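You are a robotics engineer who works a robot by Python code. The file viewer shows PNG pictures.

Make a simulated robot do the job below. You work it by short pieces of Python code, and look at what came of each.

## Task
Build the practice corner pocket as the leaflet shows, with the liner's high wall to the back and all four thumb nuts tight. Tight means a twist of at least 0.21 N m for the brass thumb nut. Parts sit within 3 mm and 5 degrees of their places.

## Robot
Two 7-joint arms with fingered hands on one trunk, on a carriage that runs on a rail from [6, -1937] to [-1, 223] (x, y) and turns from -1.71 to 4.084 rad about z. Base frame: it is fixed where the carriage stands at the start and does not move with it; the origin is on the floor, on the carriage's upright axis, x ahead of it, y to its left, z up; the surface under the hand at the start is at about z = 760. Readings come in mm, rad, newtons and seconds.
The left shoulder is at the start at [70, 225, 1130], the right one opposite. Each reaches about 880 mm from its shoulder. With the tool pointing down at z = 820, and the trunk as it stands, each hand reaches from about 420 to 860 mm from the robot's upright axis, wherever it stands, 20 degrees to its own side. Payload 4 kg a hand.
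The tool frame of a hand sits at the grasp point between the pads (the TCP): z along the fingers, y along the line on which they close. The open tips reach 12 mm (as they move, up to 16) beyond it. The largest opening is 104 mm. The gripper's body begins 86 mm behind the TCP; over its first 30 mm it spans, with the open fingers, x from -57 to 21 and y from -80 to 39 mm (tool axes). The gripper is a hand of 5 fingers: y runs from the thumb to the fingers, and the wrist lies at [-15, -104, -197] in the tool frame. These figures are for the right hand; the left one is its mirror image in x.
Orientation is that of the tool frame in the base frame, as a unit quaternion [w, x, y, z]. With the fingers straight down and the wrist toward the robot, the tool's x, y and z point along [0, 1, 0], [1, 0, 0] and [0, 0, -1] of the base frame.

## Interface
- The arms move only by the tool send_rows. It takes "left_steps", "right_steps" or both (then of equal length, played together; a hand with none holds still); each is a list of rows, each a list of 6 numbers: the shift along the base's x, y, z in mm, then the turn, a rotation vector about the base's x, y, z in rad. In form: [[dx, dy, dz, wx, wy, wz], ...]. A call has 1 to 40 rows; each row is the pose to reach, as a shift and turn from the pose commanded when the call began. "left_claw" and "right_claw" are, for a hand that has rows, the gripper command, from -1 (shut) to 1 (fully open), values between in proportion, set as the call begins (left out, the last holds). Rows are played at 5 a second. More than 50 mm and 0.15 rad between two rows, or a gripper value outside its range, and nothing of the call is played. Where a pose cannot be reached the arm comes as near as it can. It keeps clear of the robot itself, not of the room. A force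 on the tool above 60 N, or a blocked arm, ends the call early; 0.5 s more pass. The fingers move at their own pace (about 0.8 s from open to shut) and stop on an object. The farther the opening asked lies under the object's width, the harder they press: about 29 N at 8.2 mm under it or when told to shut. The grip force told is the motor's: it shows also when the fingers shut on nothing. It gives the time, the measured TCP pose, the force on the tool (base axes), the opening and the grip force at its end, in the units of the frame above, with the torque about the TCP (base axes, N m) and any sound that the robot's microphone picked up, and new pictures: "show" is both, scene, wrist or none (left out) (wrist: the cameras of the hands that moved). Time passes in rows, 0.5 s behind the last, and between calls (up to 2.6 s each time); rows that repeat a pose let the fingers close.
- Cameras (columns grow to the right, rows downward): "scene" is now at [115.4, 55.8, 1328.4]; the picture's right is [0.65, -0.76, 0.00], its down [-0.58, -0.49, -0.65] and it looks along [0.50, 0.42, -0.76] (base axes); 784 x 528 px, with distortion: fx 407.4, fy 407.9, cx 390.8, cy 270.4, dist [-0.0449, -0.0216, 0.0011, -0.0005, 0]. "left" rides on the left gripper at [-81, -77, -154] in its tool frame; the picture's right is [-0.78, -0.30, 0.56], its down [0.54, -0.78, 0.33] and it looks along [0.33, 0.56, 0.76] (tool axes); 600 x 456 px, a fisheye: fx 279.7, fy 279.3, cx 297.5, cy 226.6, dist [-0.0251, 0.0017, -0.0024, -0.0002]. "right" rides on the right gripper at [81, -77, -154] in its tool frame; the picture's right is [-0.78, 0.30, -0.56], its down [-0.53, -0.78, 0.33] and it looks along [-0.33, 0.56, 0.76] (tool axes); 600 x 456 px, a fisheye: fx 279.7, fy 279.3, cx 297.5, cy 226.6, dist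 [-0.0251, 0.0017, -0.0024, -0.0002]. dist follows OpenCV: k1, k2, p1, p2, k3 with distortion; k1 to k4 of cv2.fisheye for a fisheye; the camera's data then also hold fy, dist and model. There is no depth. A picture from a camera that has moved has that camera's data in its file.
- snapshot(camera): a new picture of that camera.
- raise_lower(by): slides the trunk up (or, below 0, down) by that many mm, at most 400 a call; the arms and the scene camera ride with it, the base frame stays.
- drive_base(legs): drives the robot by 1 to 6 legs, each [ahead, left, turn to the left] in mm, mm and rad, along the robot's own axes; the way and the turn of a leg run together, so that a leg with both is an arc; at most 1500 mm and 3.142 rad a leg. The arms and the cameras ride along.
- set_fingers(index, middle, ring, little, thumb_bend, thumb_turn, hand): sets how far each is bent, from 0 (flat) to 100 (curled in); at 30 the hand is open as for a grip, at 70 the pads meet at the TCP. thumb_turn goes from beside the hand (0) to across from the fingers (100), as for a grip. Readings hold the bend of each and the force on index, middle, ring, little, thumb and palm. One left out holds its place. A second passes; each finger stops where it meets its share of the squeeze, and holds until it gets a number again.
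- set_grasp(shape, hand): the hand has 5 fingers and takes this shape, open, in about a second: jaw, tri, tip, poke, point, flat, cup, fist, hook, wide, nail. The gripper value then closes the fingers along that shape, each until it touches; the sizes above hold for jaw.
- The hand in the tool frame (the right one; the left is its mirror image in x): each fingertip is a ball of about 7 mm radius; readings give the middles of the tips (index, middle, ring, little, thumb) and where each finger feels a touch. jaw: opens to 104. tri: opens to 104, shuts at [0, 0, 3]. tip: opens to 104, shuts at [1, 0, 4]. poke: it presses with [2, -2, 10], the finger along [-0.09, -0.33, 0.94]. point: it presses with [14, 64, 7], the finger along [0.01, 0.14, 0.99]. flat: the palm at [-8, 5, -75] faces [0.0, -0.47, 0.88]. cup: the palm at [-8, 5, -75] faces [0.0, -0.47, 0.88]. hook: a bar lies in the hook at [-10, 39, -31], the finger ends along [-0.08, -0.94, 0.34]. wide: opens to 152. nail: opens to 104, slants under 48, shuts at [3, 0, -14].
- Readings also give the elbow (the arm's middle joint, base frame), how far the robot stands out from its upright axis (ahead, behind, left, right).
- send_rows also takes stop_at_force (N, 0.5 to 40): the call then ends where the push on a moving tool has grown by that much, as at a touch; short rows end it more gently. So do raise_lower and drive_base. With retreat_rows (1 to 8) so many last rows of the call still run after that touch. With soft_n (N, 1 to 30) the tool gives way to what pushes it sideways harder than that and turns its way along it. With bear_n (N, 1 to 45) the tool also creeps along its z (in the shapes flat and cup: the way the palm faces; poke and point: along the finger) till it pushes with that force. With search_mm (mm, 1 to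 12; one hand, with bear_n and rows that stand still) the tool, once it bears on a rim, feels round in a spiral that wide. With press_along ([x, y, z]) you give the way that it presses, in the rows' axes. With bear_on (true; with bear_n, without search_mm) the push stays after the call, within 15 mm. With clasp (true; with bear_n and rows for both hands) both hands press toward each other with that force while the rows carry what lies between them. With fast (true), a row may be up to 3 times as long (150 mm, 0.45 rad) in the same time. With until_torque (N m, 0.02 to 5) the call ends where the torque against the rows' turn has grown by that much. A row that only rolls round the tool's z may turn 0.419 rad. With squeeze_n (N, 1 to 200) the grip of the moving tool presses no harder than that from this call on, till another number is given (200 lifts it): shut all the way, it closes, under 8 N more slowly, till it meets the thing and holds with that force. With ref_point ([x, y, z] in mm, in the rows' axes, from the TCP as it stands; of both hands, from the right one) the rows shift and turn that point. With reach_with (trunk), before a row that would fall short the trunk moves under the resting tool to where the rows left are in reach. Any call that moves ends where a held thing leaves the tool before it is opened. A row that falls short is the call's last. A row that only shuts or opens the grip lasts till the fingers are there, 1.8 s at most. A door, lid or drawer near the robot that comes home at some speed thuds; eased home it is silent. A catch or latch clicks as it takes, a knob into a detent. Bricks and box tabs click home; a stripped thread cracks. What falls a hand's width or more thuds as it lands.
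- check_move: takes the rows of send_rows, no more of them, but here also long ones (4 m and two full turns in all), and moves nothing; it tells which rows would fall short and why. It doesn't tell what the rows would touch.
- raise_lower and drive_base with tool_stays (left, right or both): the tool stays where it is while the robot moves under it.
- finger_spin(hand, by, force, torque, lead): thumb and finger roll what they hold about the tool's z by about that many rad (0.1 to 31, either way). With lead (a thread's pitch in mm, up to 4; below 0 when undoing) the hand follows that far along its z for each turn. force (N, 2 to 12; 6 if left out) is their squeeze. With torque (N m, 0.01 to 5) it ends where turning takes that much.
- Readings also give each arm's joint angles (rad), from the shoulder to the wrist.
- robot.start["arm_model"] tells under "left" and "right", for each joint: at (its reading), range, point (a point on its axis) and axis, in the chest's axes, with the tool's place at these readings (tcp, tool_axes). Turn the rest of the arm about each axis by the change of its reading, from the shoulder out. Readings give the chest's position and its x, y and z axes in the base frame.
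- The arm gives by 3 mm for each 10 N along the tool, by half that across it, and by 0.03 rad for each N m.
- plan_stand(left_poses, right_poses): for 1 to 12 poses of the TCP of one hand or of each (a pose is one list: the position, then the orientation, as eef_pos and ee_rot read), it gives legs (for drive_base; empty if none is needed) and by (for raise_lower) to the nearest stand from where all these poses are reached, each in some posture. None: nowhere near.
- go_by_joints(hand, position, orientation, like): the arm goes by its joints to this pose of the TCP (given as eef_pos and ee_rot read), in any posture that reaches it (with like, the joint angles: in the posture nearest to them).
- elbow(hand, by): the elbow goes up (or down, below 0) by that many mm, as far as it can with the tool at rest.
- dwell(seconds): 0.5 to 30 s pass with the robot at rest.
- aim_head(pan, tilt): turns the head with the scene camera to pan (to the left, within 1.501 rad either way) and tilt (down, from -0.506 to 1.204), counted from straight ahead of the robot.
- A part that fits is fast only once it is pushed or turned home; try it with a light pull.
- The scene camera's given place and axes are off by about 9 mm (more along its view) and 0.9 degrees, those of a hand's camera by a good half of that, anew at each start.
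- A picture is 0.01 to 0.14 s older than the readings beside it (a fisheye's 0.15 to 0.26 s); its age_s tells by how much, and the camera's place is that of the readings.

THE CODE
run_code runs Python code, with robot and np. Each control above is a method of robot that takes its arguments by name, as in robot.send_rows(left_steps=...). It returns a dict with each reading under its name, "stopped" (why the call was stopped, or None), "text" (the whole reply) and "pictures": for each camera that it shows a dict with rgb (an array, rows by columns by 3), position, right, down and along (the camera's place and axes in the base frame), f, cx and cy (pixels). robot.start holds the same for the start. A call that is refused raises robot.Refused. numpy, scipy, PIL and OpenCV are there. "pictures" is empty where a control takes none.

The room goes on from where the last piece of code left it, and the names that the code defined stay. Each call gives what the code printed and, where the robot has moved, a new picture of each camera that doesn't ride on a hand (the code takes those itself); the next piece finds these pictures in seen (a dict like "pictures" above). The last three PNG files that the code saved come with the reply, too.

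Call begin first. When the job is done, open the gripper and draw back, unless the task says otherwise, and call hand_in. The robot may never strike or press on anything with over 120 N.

Request:
begin()

```text
The code runs in /workdir/runs/start0.
time: 0.0
left_eef_pos: [329.3, 479.5, 1082.8]
left_ee_rot: [0.0, 0.707, 0.707, 0.0]
left_force: [-0.7, -0.1, 0.4]
left_ft_torque: [0.0, 0.0, 0.02]
left_grip_width: 103.4
left_gripper_force: 0.1
left_shape: jaw
left_bend: [30.0, 30.0, 30.0, 30.0, 30.0, 97.0]
left_finger forces: [0.0, 0.0, 0.0, 0.0, 0.0, 0.0]
left_fingertips: [[-6.5, 57.9, 3.1], [10.6, 59.7, 4.3], [28.3, 60.0, 0.3], [43.6, 57.5, -18.8], [-0.2, -59.4, 2.4]]
left_joint angles: [-0.503, 1.201, 1.356, 2.166, 1.548, -1.805, 0.237]
left_elbow: [20.0, 548.5, 1036.6]
right_eef_pos: [624.1, 33.2, 1072.3]
right_ee_rot: [0.0, 0.707, 0.707, 0.0]
right_force: [-0.4, -0.3, -0.5]
right_ft_torque: [0.04, -0.01, -0.04]
right_grip_width: 103.6
right_gripper_force: 0.1
right_shape: jaw
right_bend: [30.0, 30.0, 30.0, 30.0, 30.0, 97.0]
right_finger forces: [0.1, 0.1, 0.0, 0.0, 0.0, 0.1]
right_fingertips: [[6.2, 58.2, 2.8], [-10.9, 58.4, 4.1], [-27.7, 58.9, -0.6], [-44.1, 56.6, -18.2], [0.1, -59.2, 1.6]]
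right_joint angles: [1.829, 0.199, -1.51, 1.403, -1.943, 1.491, -1.932]
right_elbow: [394.6, -270.0, 1214.9]
trunk travel left (down, up): [-625.0, 315.0]
robot x, y, heading: [0.9, -1.1, -0.001]
stands out: [700.0, 228.0, 610.0, 2158.0]
chest position: [0.4, -0.3, 1129.6]
chest axes: [[1.0, 0.0, 0.0], [0.0, 1.0, 0.0], [0.0, 0.0, 1.0]]
head pan, tilt: [0.707, 0.86]
at 0 s; pictures: scene
```

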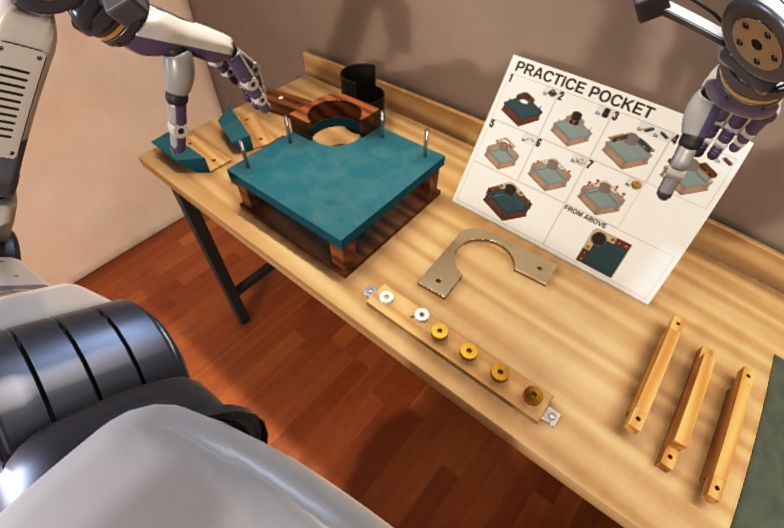

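```python
import numpy as np, cv2, json
from PIL import Image
print(robot.start.keys())
print(robot.start['arm_model'])
def save(p, name, scale=1):
    im=Image.fromarray(np.asarray(p['rgb']).astype(np.uint8))
    if scale!=1: im=im.resize((int(im.width*scale),int(im.height*scale)),Image.LANCZOS)
    im.save(name)
for c in ['left','right','scene']:
    r=robot.snapshot(camera=c)
    print(r.keys())
    p=r['pictures'][c]
    print({k:v for k,v in p.items() if k!='rgb'})
    save(p,c+'.png',2)
```

```text
dict_keys(['stopped', 'text', 'time', 'left_eef_pos', 'left_ee_rot', 'left_force', 'left_ft_torque', 'left_grip_width', 'left_gripper_force', 'left_shape', 'left_bend', 'left_finger forces', 'left_fingertips', 'left_joint angles', 'left_elbow', 'right_eef_pos', 'right_ee_rot', 'right_force', 'right_ft_torque', 'right_grip_width', 'right_gripper_force', 'right_shape', 'right_bend', 'right_finger forces', 'right_fingertips', 'right_joint angles', 'right_elbow', 'trunk travel left (down, up)', 'robot x, y, heading', 'stands out', 'chest position', 'chest axes', 'head pan, tilt', 'pictures', 'arm_model'])
{'left': {'at': [-0.50213, 1.20026, 1.3563, 2.16526, 1.54793, -1.80484, 0.23684], 'range': [[-1.15192, 2.96706], [-0.40143, 2.56563], [-2.56563, 2.56563], [0.03491, 2.51327], [-2.86234, 2.86234], [-2.00713, 2.00713], [-3.00197, 3.00197]], 'point': [[70.0, 155.0, 0.0], [70.0, 225.0, 0.0], [52.2, 320.1, -32.4], [23.2, 549.0, -94.0], [90.3, 545.0, -14.2], [224.2, 495.1, 149.9], [257.3, 495.1, 106.0]], 'axis': [[0.0, -1.0, 0.0], [0.8766, 0.0, -0.4812], [0.1743, -0.9321, 0.3175], [0.761, -0.0771, -0.6441], [-0.6153, 0.2289, -0.7543], [-0.1882, -0.9719, -0.1415], [-0.6019, 0.0003, 0.7986]], 'slides': [False, False, False, False, False, False, False], 'tcp': [328.7, 480.1, -47.3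], 'tool_axes': [[0.0008, 1.0, 0.0002], [1.0, -0.0008, 0.0001], [0.0001, 0.0002, -1.0]]}, 'right': {'at': [1.82823, 0.19862, -1.51058, 1.40394, -1.94255, 1.49069, -1.9326], 'range': [[-1.15192, 2.96706], [-0.40143, 2.56563], [-2.56563, 2.56563], [0.03491, 2.51327], [-2.86234, 2.86234], [-2.00713, 2.00713], [-3.00197, 3.00197]], 'point': [[70.0, -155.0, 0.0], [70.0, -225.0, 0.0], [166.7, -245.1, 25.5], [395.8, -272.5, 87.1], [447.7, -184.2, 106.8], [519.5, 18.7, 139.1], [552.6, 18.7, 95.2]], 'axis': [[0.0, -1.0, 0.0], [0.2547, 0.0, -0.967], [0.948, -0.1973, 0.2497], [-0.2657, -0.059, 0.9622], [0.3301, 0.9322, 0.1484], [-0.7474, 0.3541, -0.5622], [0.6012, 0.0001, -0.7991]], 'slides': [False, False, False, False, False, False, False], 'tcp': [623.8, 33.7, -58.2], 'tool_axes': [[0.0001, 1.0, 0.0002], [1.0, -0.0001, -0.0008], [-0.0008, 0.0002, -1.0]]}}
dict_keys(['stopped', 'text', 'taken', 'pictures'])
{'position': array([ 252.2,  399.8, 1236.3]), 'right': array([-0.2961, -0.7756, -0.5576]), 'down': array([-0.7765,  0.5354, -0.3323]), 'along': array([ 0.5562,  0.3345, -0.7607]), 'f': 279.7, 'cx': 297.5, 'cy': 226.6, 'fy': 279.3, 'dist': array([-0.0251,  0.0017, -0.0024, -0.0002]), 'model': 'fisheye', 'age_s': 0.229}
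dict_keys(['stopped', 'text', 'taken', 'pictures'])
{'position': array([ 548. ,  115.8, 1224.3]), 'right': array([ 0.2967, -0.776 ,  0.5565]), 'down': array([-0.7773, -0.5349, -0.3314]), 'along': array([ 0.5548, -0.3342, -0.762 ]), 'f': 279.7, 'cx': 297.5, 'cy': 226.6, 'fy': 279.3, 'dist': array([-0.0251,  0.0017, -0.0024, -0.0002]), 'model': 'fisheye', 'age_s': 0.228}
dict_keys(['stopped', 'text', 'taken', 'pictures'])
{'position': array([ 115.4,   55.8, 1328.4]), 'right': array([ 0.6497, -0.7602,  0.    ]), 'down': array([-0.5765, -0.4927, -0.6518]), 'along': array([ 0.4955,  0.4235, -0.7584]), 'f': 407.4, 'cx': 390.8, 'cy': 270.4, 'fy': 407.9, 'dist': array([-0.0449, -0.0216,  0.0011, -0.0005,  0.    ]), 'model': 'radial', 'age_s': 0.015}
at 0 s; pictures: left.png, right.png, scene.png
```

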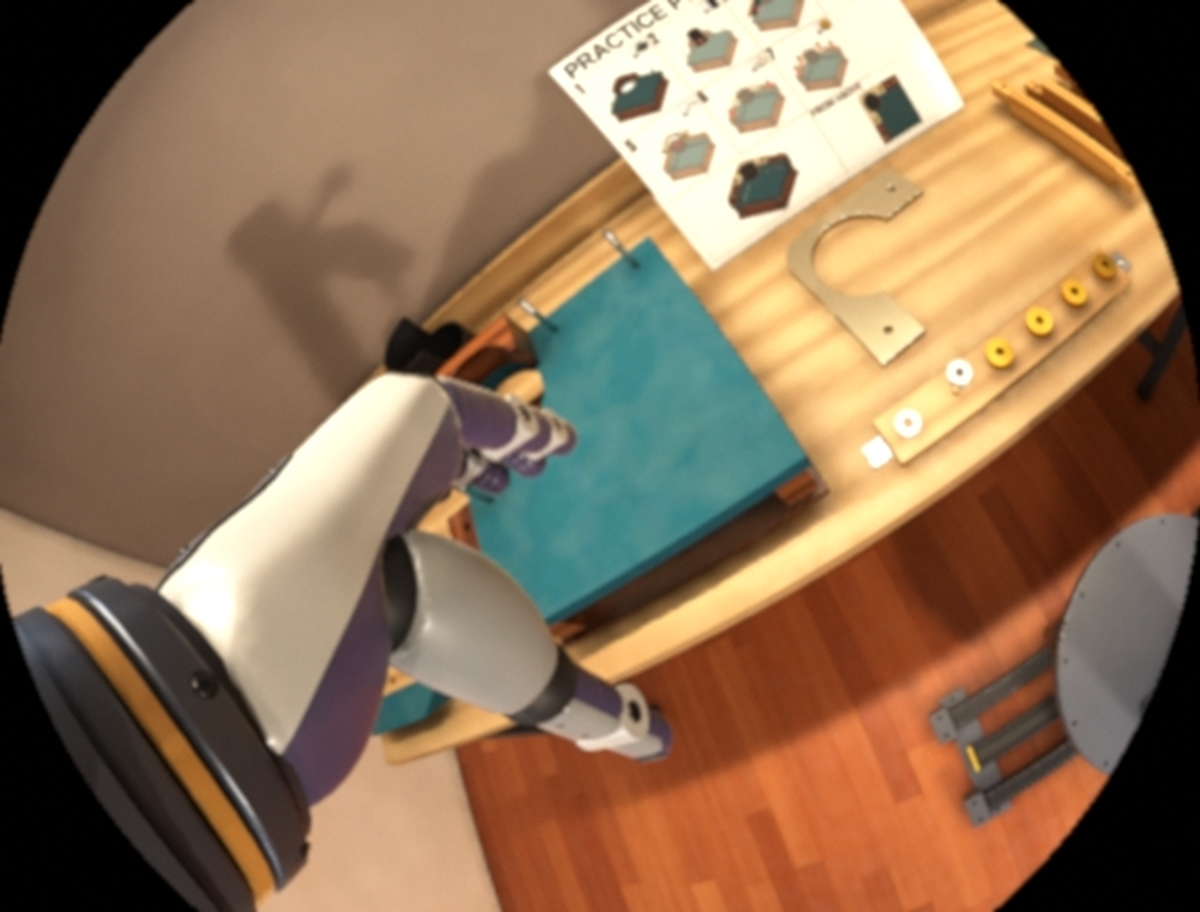

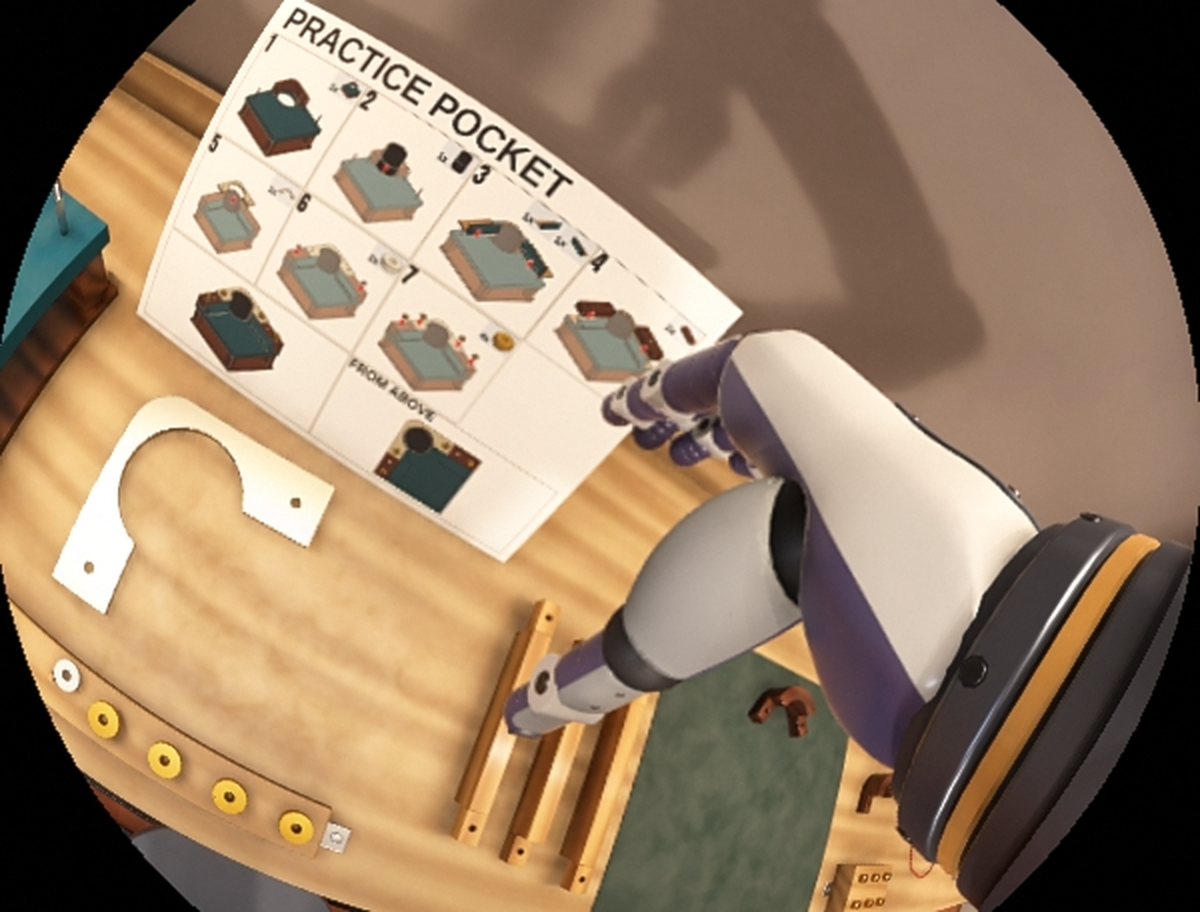

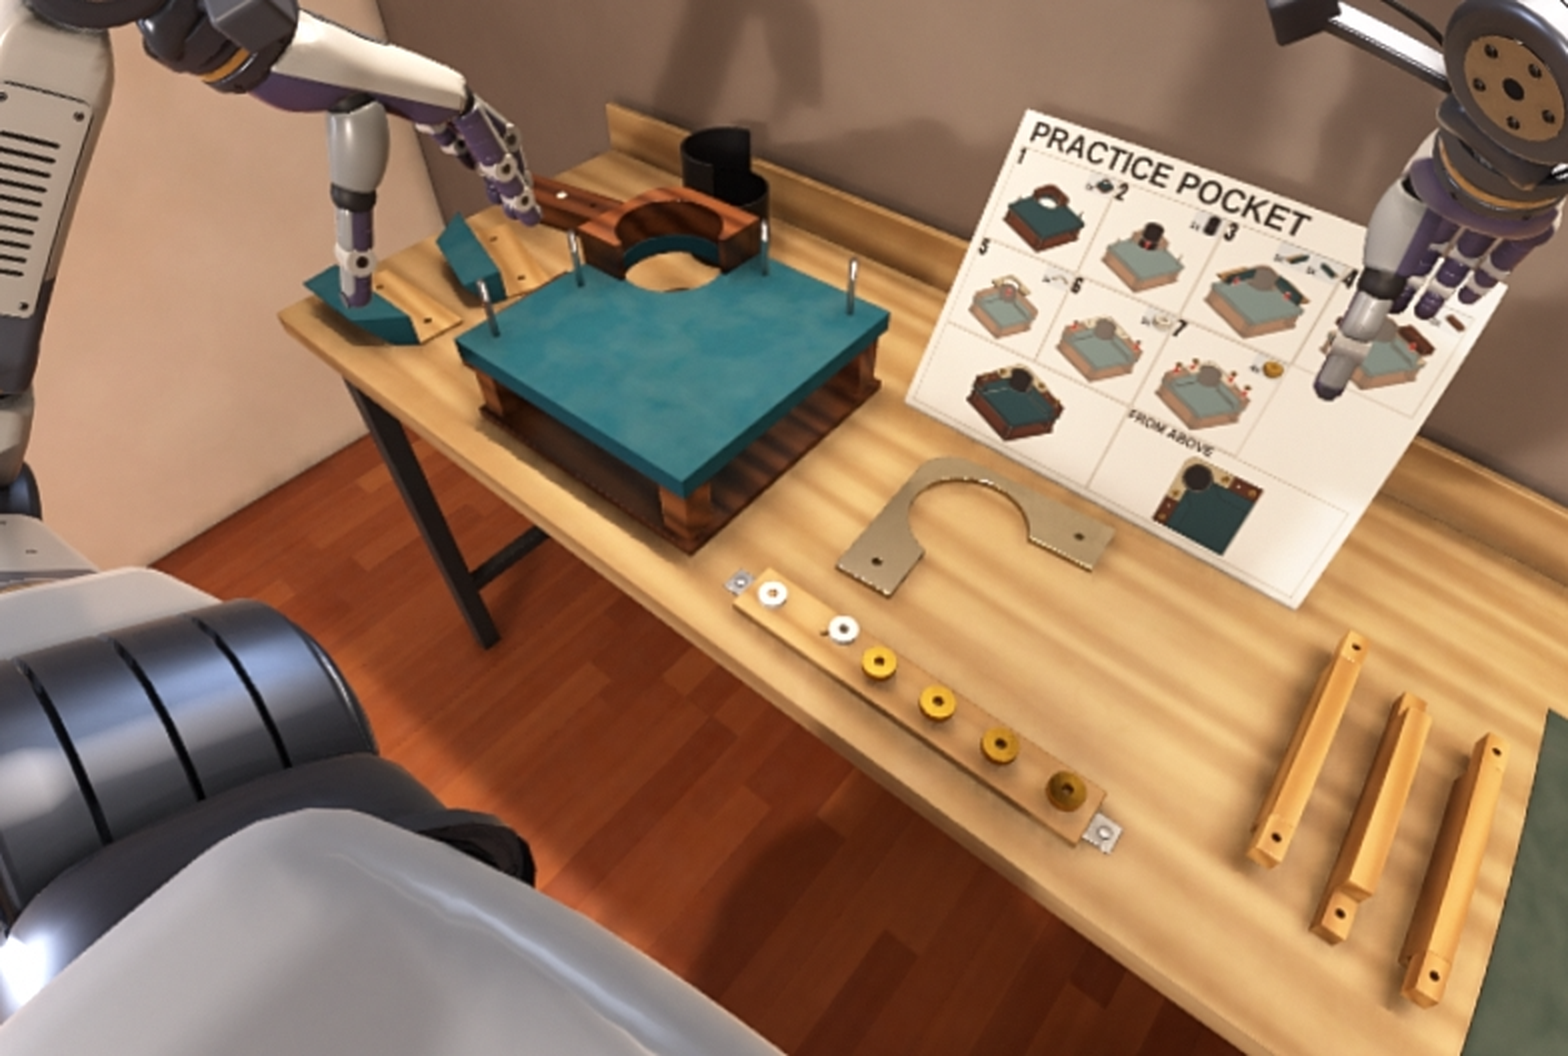

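```python
from scipy.spatial.transform import Rotation as Rot
np.set_printoptions(precision=3, suppress=True, linewidth=160)
def Kmat(p): return np.array([[p['f'],0,p['cx']],[0,p.get('fy',p['f']),p['cy']],[0,0,1.]])
def Rcam(p): return np.stack([p['right'],p['down'],p['along']],1)
def ray(p,uv):
    uv=np.asarray(uv,float).reshape(-1,1,2)
    if p['model']=='fisheye':
        x=(uv[:,0,0]-p['cx'])/p['f']; y=(uv[:,0,1]-p['cy'])/p['fy']
        td=np.hypot(x,y); th=td.copy(); k=p['dist']
        for _ in range(20):
            th=td/(1+k[0]*th**2+k[1]*th**4+k[2]*th**6+k[3]*th**8)
        s=np.sin(th)/np.maximum(td,1e-9)
        d=np.stack([x*s,y*s,np.cos(th)],1)
    else:
        n=cv2.undistortPointsIter(uv,Kmat(p),np.asarray(p['dist'],float),None,None,(cv2.TERM_CRITERIA_COUNT,50,1e-9)).reshape(-1,2)
        d=np.c_[n,np.ones(len(n))]; d/=np.linalg.norm(d,axis=1)[:,None]
    return d@Rcam(p).T
def proj(p,X):
    X=np.asarray(X,float).reshape(-1,3)
    c=(X-p['position'])@Rcam(p)
    if p['model']=='fisheye':
        r=np.hypot(c[:,0],c[:,1]); th=np.arctan2(r,c[:,2]); k=p['dist']
        td=th*(1+k[0]*th**2+k[1]*th**4+k[2]*th**6+k[3]*th**8)
        s=td/np.maximum(r,1e-9)
        return np.stack([p['cx']+p['f']*c[:,0]*s,p['cy']+p['fy']*c[:,1]*s],1)
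    x=c[:,0]/c[:,2]; y=c[:,1]/c[:,2]; k1,k2,p1,p2,k3=p['dist']; r2=x*x+y*y
    g=1+k1*r2+k2*r2**2+k3*r2**3
    xd=x*g+2*p1*x*y+p2*(r2+2*x*x); yd=y*g+p1*(r2+2*y*y)+2*p2*x*y
    return np.stack([p['cx']+p['f']*xd,p['cy']+p['fy']*yd],1)
def onz(p,uv,z):
    d=ray(p,uv); t=(z-p['position'][2])/d[:,2]
    return p['position']+d*t[:,None]
def tri(obs):
    A=np.zeros((3,3)); b=np.zeros(3)
    for p,uv in obs:
        d=ray(p,uv)[0]; M=np.eye(3)-np.outer(d,d); A+=M; b+=M@p['position']
    X=np.linalg.solve(A,b)
    return X,[np.round(proj(p,X)[0]-np.asarray(uv),1).tolist() for p,uv in obs]
def snap(c): return robot.snapshot(camera=c)['pictures'][c]
S0=snap('scene'); L0=snap('left'); R0=snap('right')
for n,(s,l) in dict(wash1=((772,594),(907,423)),wash2=((843,629),(959,372)),nut1=((878,661),(1000,351)),nut4=((1067,790),(1105,264)),
   ph1=((877,561),(888,329)),ph2=((1078,537),(892,188)),slate=((683,484),(810,457)),stud4=((854,261),(608,232)),leafBL=((906,402),(715,268)),leafTL=((1028,109),(549,70))).items():
    print(n,tri([(S0,np.array(s)/2-.25),(L0,np.array(l)/2-.25)]))
print(onz(S0,np.array([[1297,606],[278,317],[606,152],[1100,960]])/2,760))
```

```text
wash1 (array([419.91 , 324.454, 791.856]), [[1.2, -1.0], [0.5, 1.4]])
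wash2 (array([430.237, 258.679, 791.901]), [[1.1, -1.0], [0.5, 1.3]])
nut1 (array([420.326, 217.614, 798.877]), [[1.2, -1.1], [0.5, 1.4]])
nut4 (array([423.658,  56.886, 793.525]), [[1.4, -1.2], [0.5, 1.3]])
ph1 (array([509.414, 282.945, 783.964]), [[0.7, -0.7], [0.4, 0.9]])
ph2 (array([649.222, 162.817, 782.981]), [[0.5, -0.6], [0.3, 0.5]])
slate (array([409.911, 408.889, 871.572]), [[0.7, -0.5], [0.3, 0.9]])
stud4 (array([668.266, 442.781, 936.174]), [[-0.2, 0.4], [-0.2, -0.4]])
leafBL (array([694.012, 382.572, 789.535]), [[0.2, -0.2], [0.2, 0.2]])
leafTL (array([ 839.878,  383.328, 1035.678]), [[-0.3, 1.1], [-0.6, -0.6]])
[[ 724.551  -20.705  760.   ]
 [ 358.756 1090.195  760.   ]
 [ 927.531 1119.264  760.   ]
 [ 349.076  -16.27   760.   ]]
at 0 s; pictures: none, as the robot has not moved
```

```python
ST={k:v for k,v in robot.start.items()}
def upd(r):
    for k,v in r.items():
        if k not in ('pictures',): ST[k]=v
    return r
def q2R(q): q=np.asarray(q,float); return Rot.from_quat([q[1],q[2],q[3],q[0]]).as_matrix()
def R2q(R): q=Rot.from_matrix(R).as_quat(); return [q[3],q[0],q[1],q[2]]
def pose(h): return np.array(ST[h+'_eef_pos'],float), q2R(ST[h+'_ee_rot'])
def brief(h,r=None):
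    r=r or ST
    print(h,'t',r['time'],'stop',r.get('stopped'),'pos',r[h+'_eef_pos'],'q',r[h+'_ee_rot'],'F',r[h+'_force'],'T',r[h+'_ft_torque'],'w',r[h+'_grip_width'],'gf',r[h+'_gripper_force'],'ff',r[h+'_finger forces'])
def mkrows(dp,dw,step=30,astep=0.12,hold=0):
    dp=np.asarray(dp,float); dw=np.asarray(dw,float)
    n=max(1,int(np.ceil(max(np.linalg.norm(dp)/step,np.linalg.norm(dw)/astep))))
    rows=[list(np.r_[dp*(i+1)/n,dw*(i+1)/n]) for i in range(n)]
    return rows+[rows[-1]]*hold
def delta(h,p=None,R=None):
    p0,R0=pose(h)
    dp=np.zeros(3) if p is None else np.asarray(p,float)-p0
    dw=np.zeros(3) if R is None else Rot.from_matrix(R@R0.T).as_rotvec()
    return dp,dw
def rel(h,dp,dw=(0,0,0),step=30,astep=0.12,hold=0,claw=None,quiet=False,**kw):
    rows=mkrows(dp,dw,step,astep,hold)
    a={h+'_steps':rows}
    if claw is not None: a[h+'_claw']=claw
    r=upd(robot.send_rows(**a,**kw))
    if not quiet: brief(h,r)
    return r
def move(h,p=None,R=None,**kw):
    dp,dw=delta(h,p,R); return rel(h,dp,dw,**kw)
def check(h,p=None,R=None):
    dp,dw=delta(h,p,R)
    r=robot.check_move(**{h+'_steps':mkrows(dp,dw)}); print(r['text']); return r
def Rz(a): return Rot.from_rotvec([0,0,np.radians(a)]).as_matrix()
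def Rx(a): return Rot.from_rotvec([np.radians(a),0,0]).as_matrix()
def Ry(a): return Rot.from_rotvec([0,np.radians(a),0]).as_matrix()
RD=np.array([[0,1,0],[1,0,0],[0,0,-1.]]).T
def head(pan,tilt):
    r=upd(robot.aim_head(pan=pan,tilt=tilt)); return r['pictures']['scene']
a=head(1.1,0.65); save(a,'a.png',2)
b=head(-0.5,0.75); save(b,'b.png',2)
c=head(0.2,0.62); save(c,'c.png',2)
```

```text
at 5 s; pictures: scene, a.png, b.png, c.png
```

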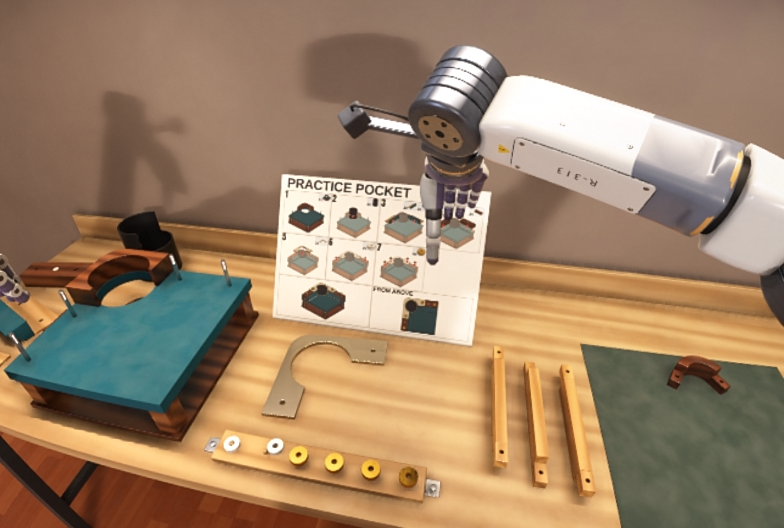

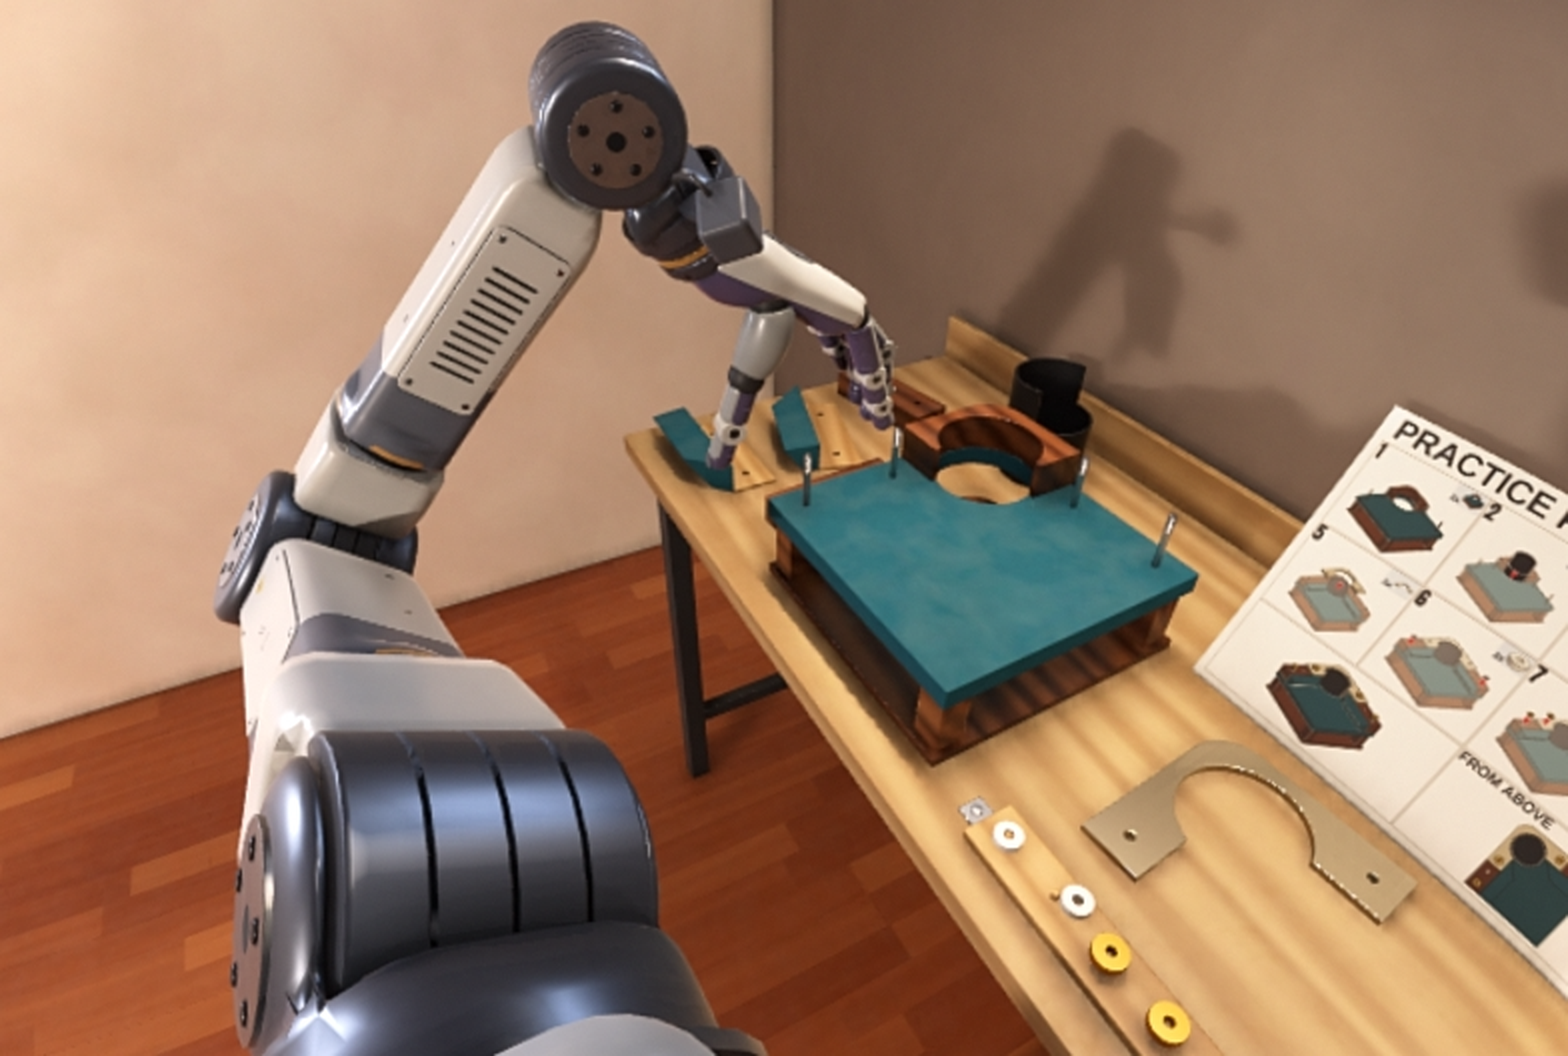

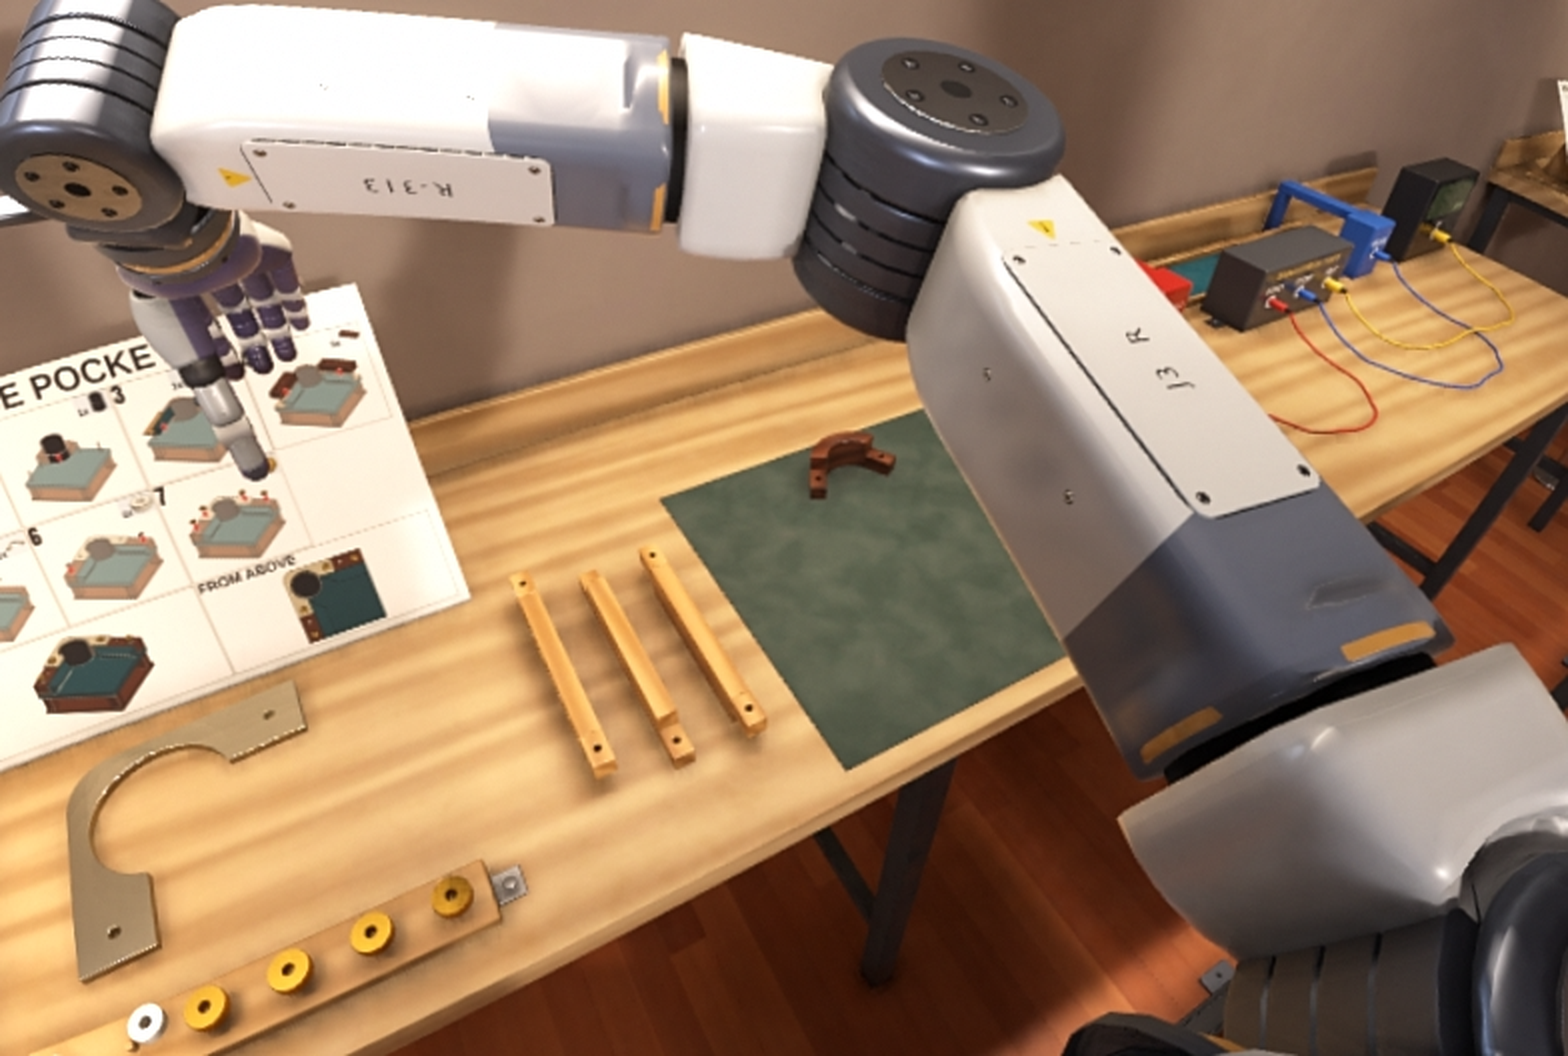

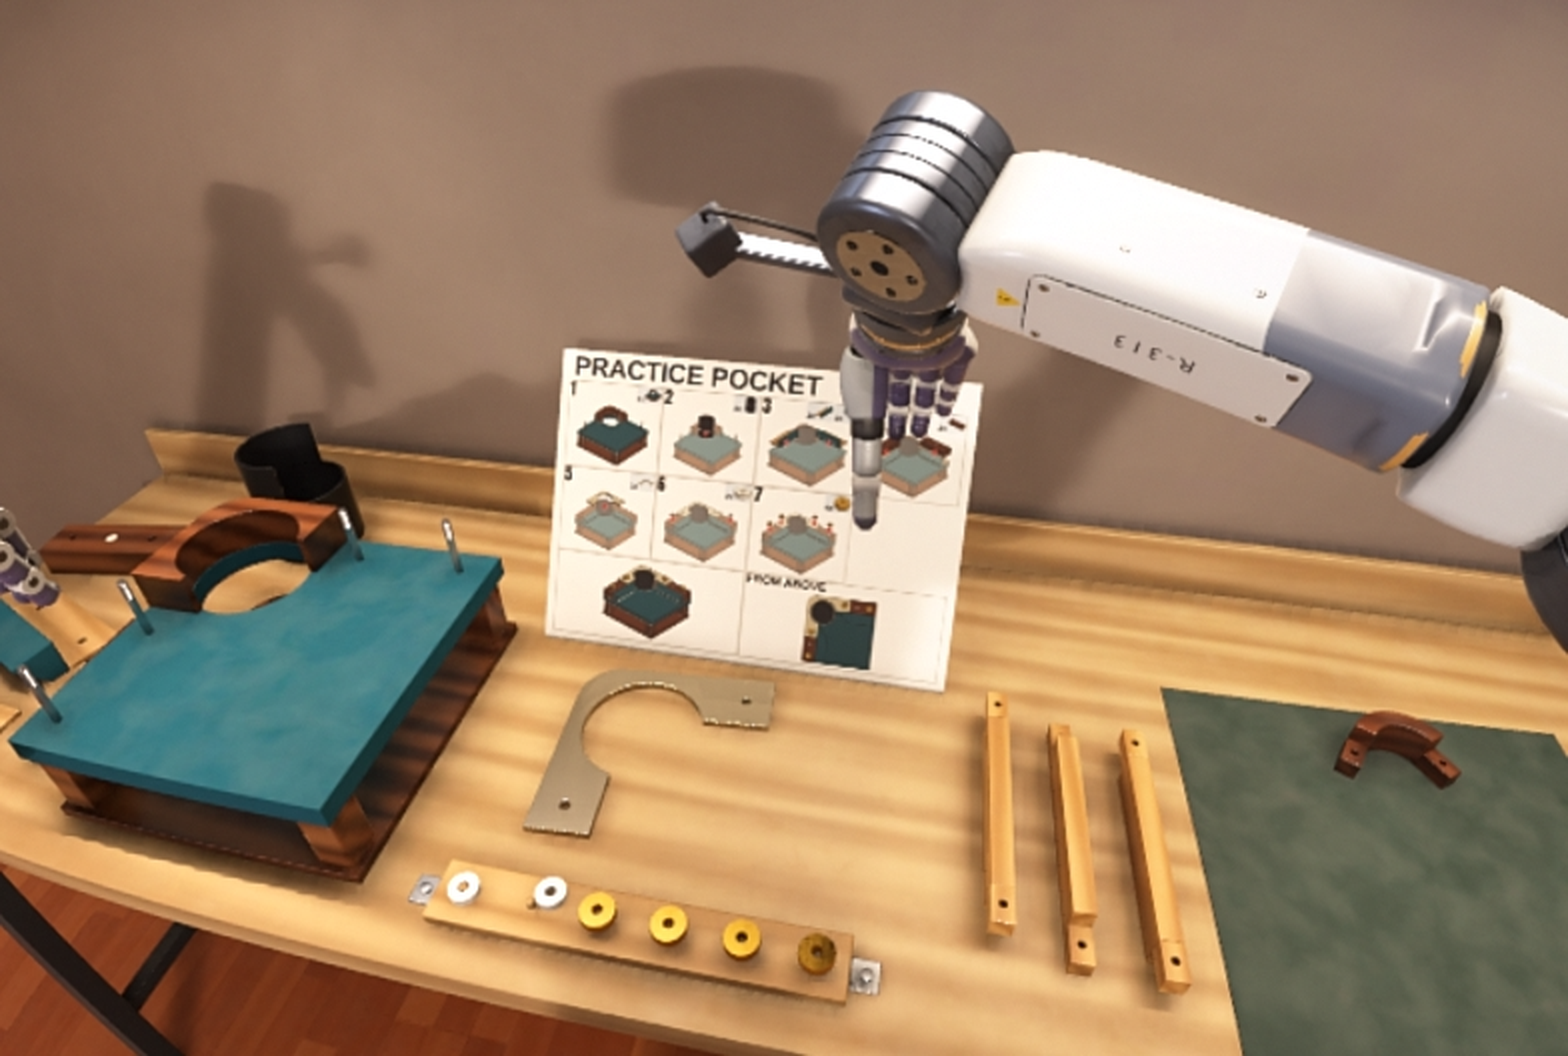

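```python
check('right',[610,190,905],RD)
move('right',[600,190,1072],RD)
move('right',[610,190,905],RD,hold=2)
p=snap('right'); save(p,'a.png',2); LF1=p
def rect(p,o,ex,ey,w,h,s=4):
    u,v=np.meshgrid(np.arange(int(w*s))/s,np.arange(int(h*s))/s)
    X=np.asarray(o)+u[...,None]*np.asarray(ex)+v[...,None]*np.asarray(ey)
    uv=proj(p,X.reshape(-1,3)).reshape(u.shape+(2,)).astype(np.float32)
    return cv2.remap(np.asarray(p['rgb']),uv[...,0],uv[...,1],cv2.INTER_CUBIC)
ey=np.array([-146,0,-246.]); ey/=np.linalg.norm(ey)
Image.fromarray(rect(p,[845,395,1045],[0,-1,0],ey,430,320,3.6)).save('b.png')
```

```text
every row is in reach
right fingertips at the last pose, as now bent (base frame): [[668.0, 196.0, 901.0], [669.0, 179.0, 900.0], [669.0, 162.0, 904.0], [667.0, 147.0, 923.0], [551.0, 191.0, 903.0]]
right t 6.5 stop None pos [599.7, 190.5, 1071.9] q [0.0, 0.707, 0.707, -0.001] F [-0.3, -0.3, 0.3] T [0.01, -0.01, 0.01] w 103.6 gf 0.0 ff [0.0, 0.0, 0.1, 0.0, 0.0, 0.1]
right t 8.3 stop None pos [609.9, 189.0, 906.0] q [-0.001, 0.707, 0.707, 0.0] F [0.3, 0.0, 0.8] T [-0.03, 0.02, 0.03] w 103.9 gf 0.2 ff [0.1, 0.0, 0.0, 0.1, 0.0, 0.1]
at 8 s; pictures: scene, a.png, b.png
```

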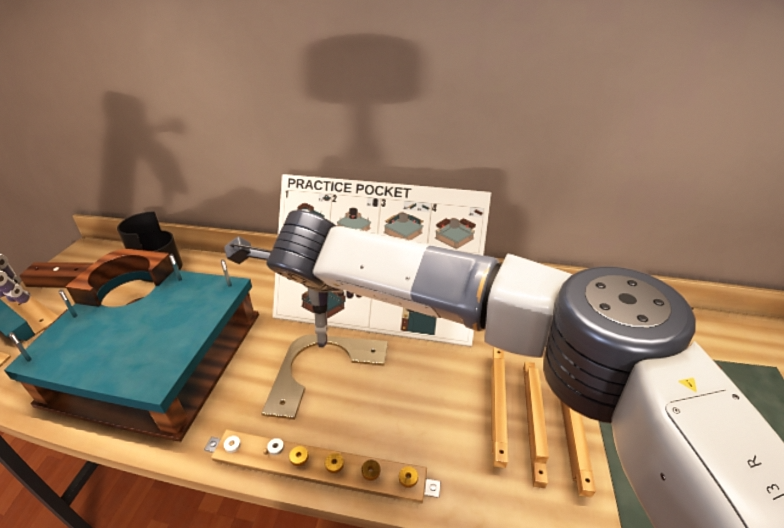

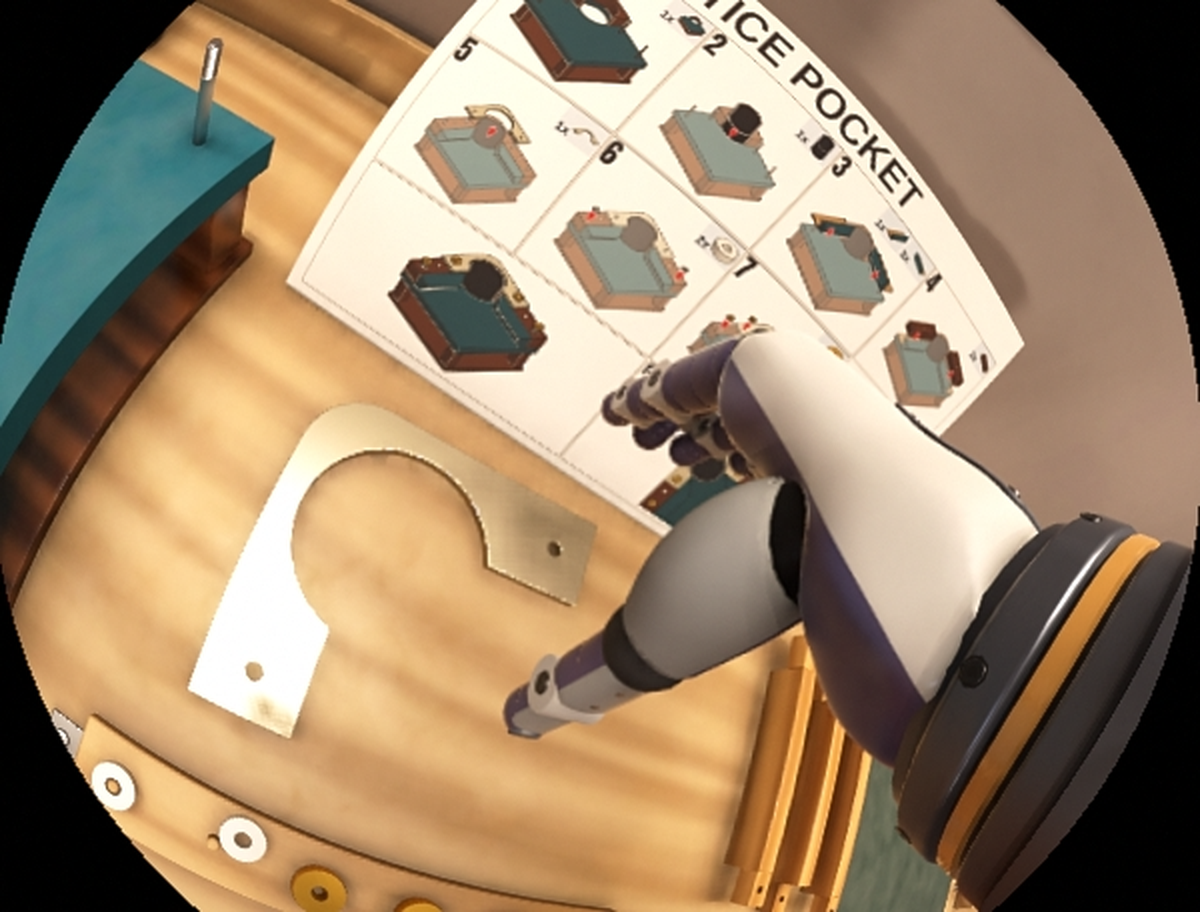

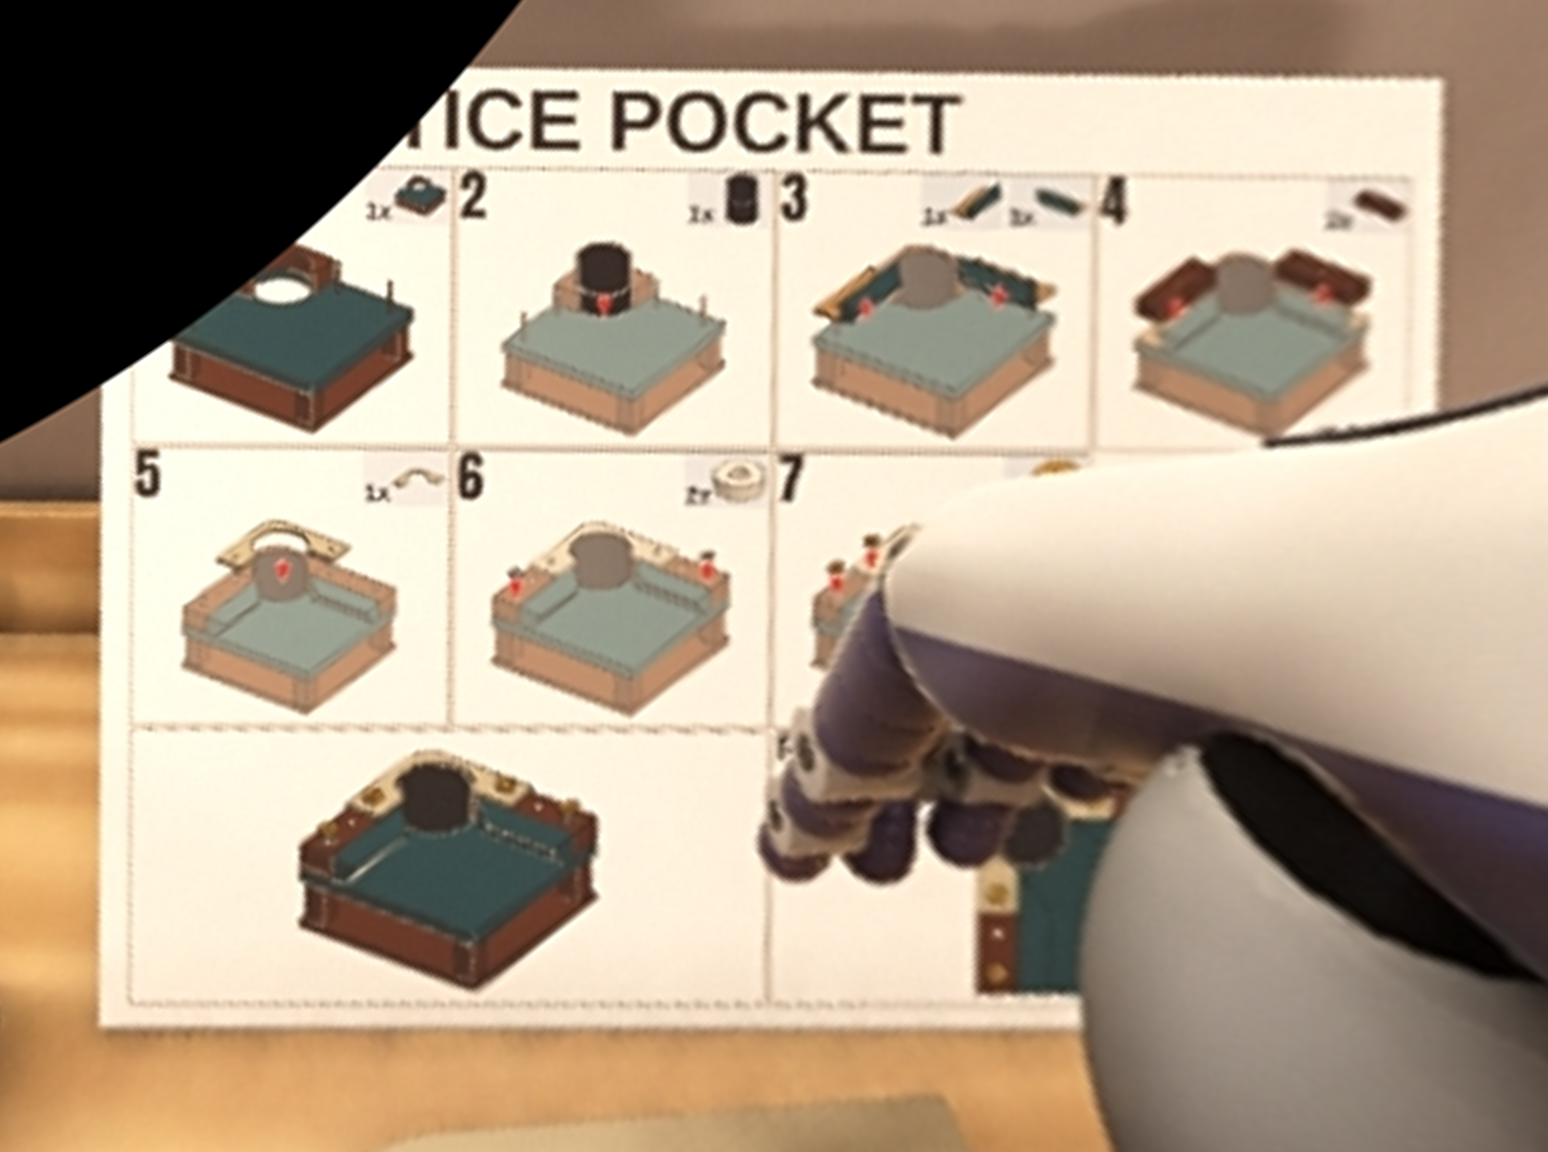

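```python
move('right',[640,30,905],RD,hold=2)
p=snap('right'); LF2=p
Image.fromarray(rect(p,[845,230,1045],[0,-1,0],ey,250,300,5)).save('a.png')
move('right',[620,0,850],RD,hold=2)
p=snap('right'); LF3=p
Image.fromarray(rect(p,np.array([845,230,1045])+ey*110,[0,-1,0],ey,250,190,6)).save('b.png')
```

```text
right t 10.1 stop None pos [639.1, 33.4, 902.4] q [0.0, 0.707, 0.707, 0.0] F [-0.1, 0.2, -0.2] T [-0.04, 0.02, -0.01] w 103.9 gf 0.1 ff [0.1, 0.1, 0.0, 0.1, 0.0, 0.1]
right t 11.2 stop None pos [618.7, -0.7, 850.7] q [0.0, 0.707, 0.707, 0.0] F [-0.7, 0.3, 0.7] T [-0.03, 0.01, 0.0] w 103.9 gf 0.0 ff [0.0, 0.0, 0.0, 0.1, 0.0, 0.0]
at 11 s; pictures: scene, a.png, b.png
```

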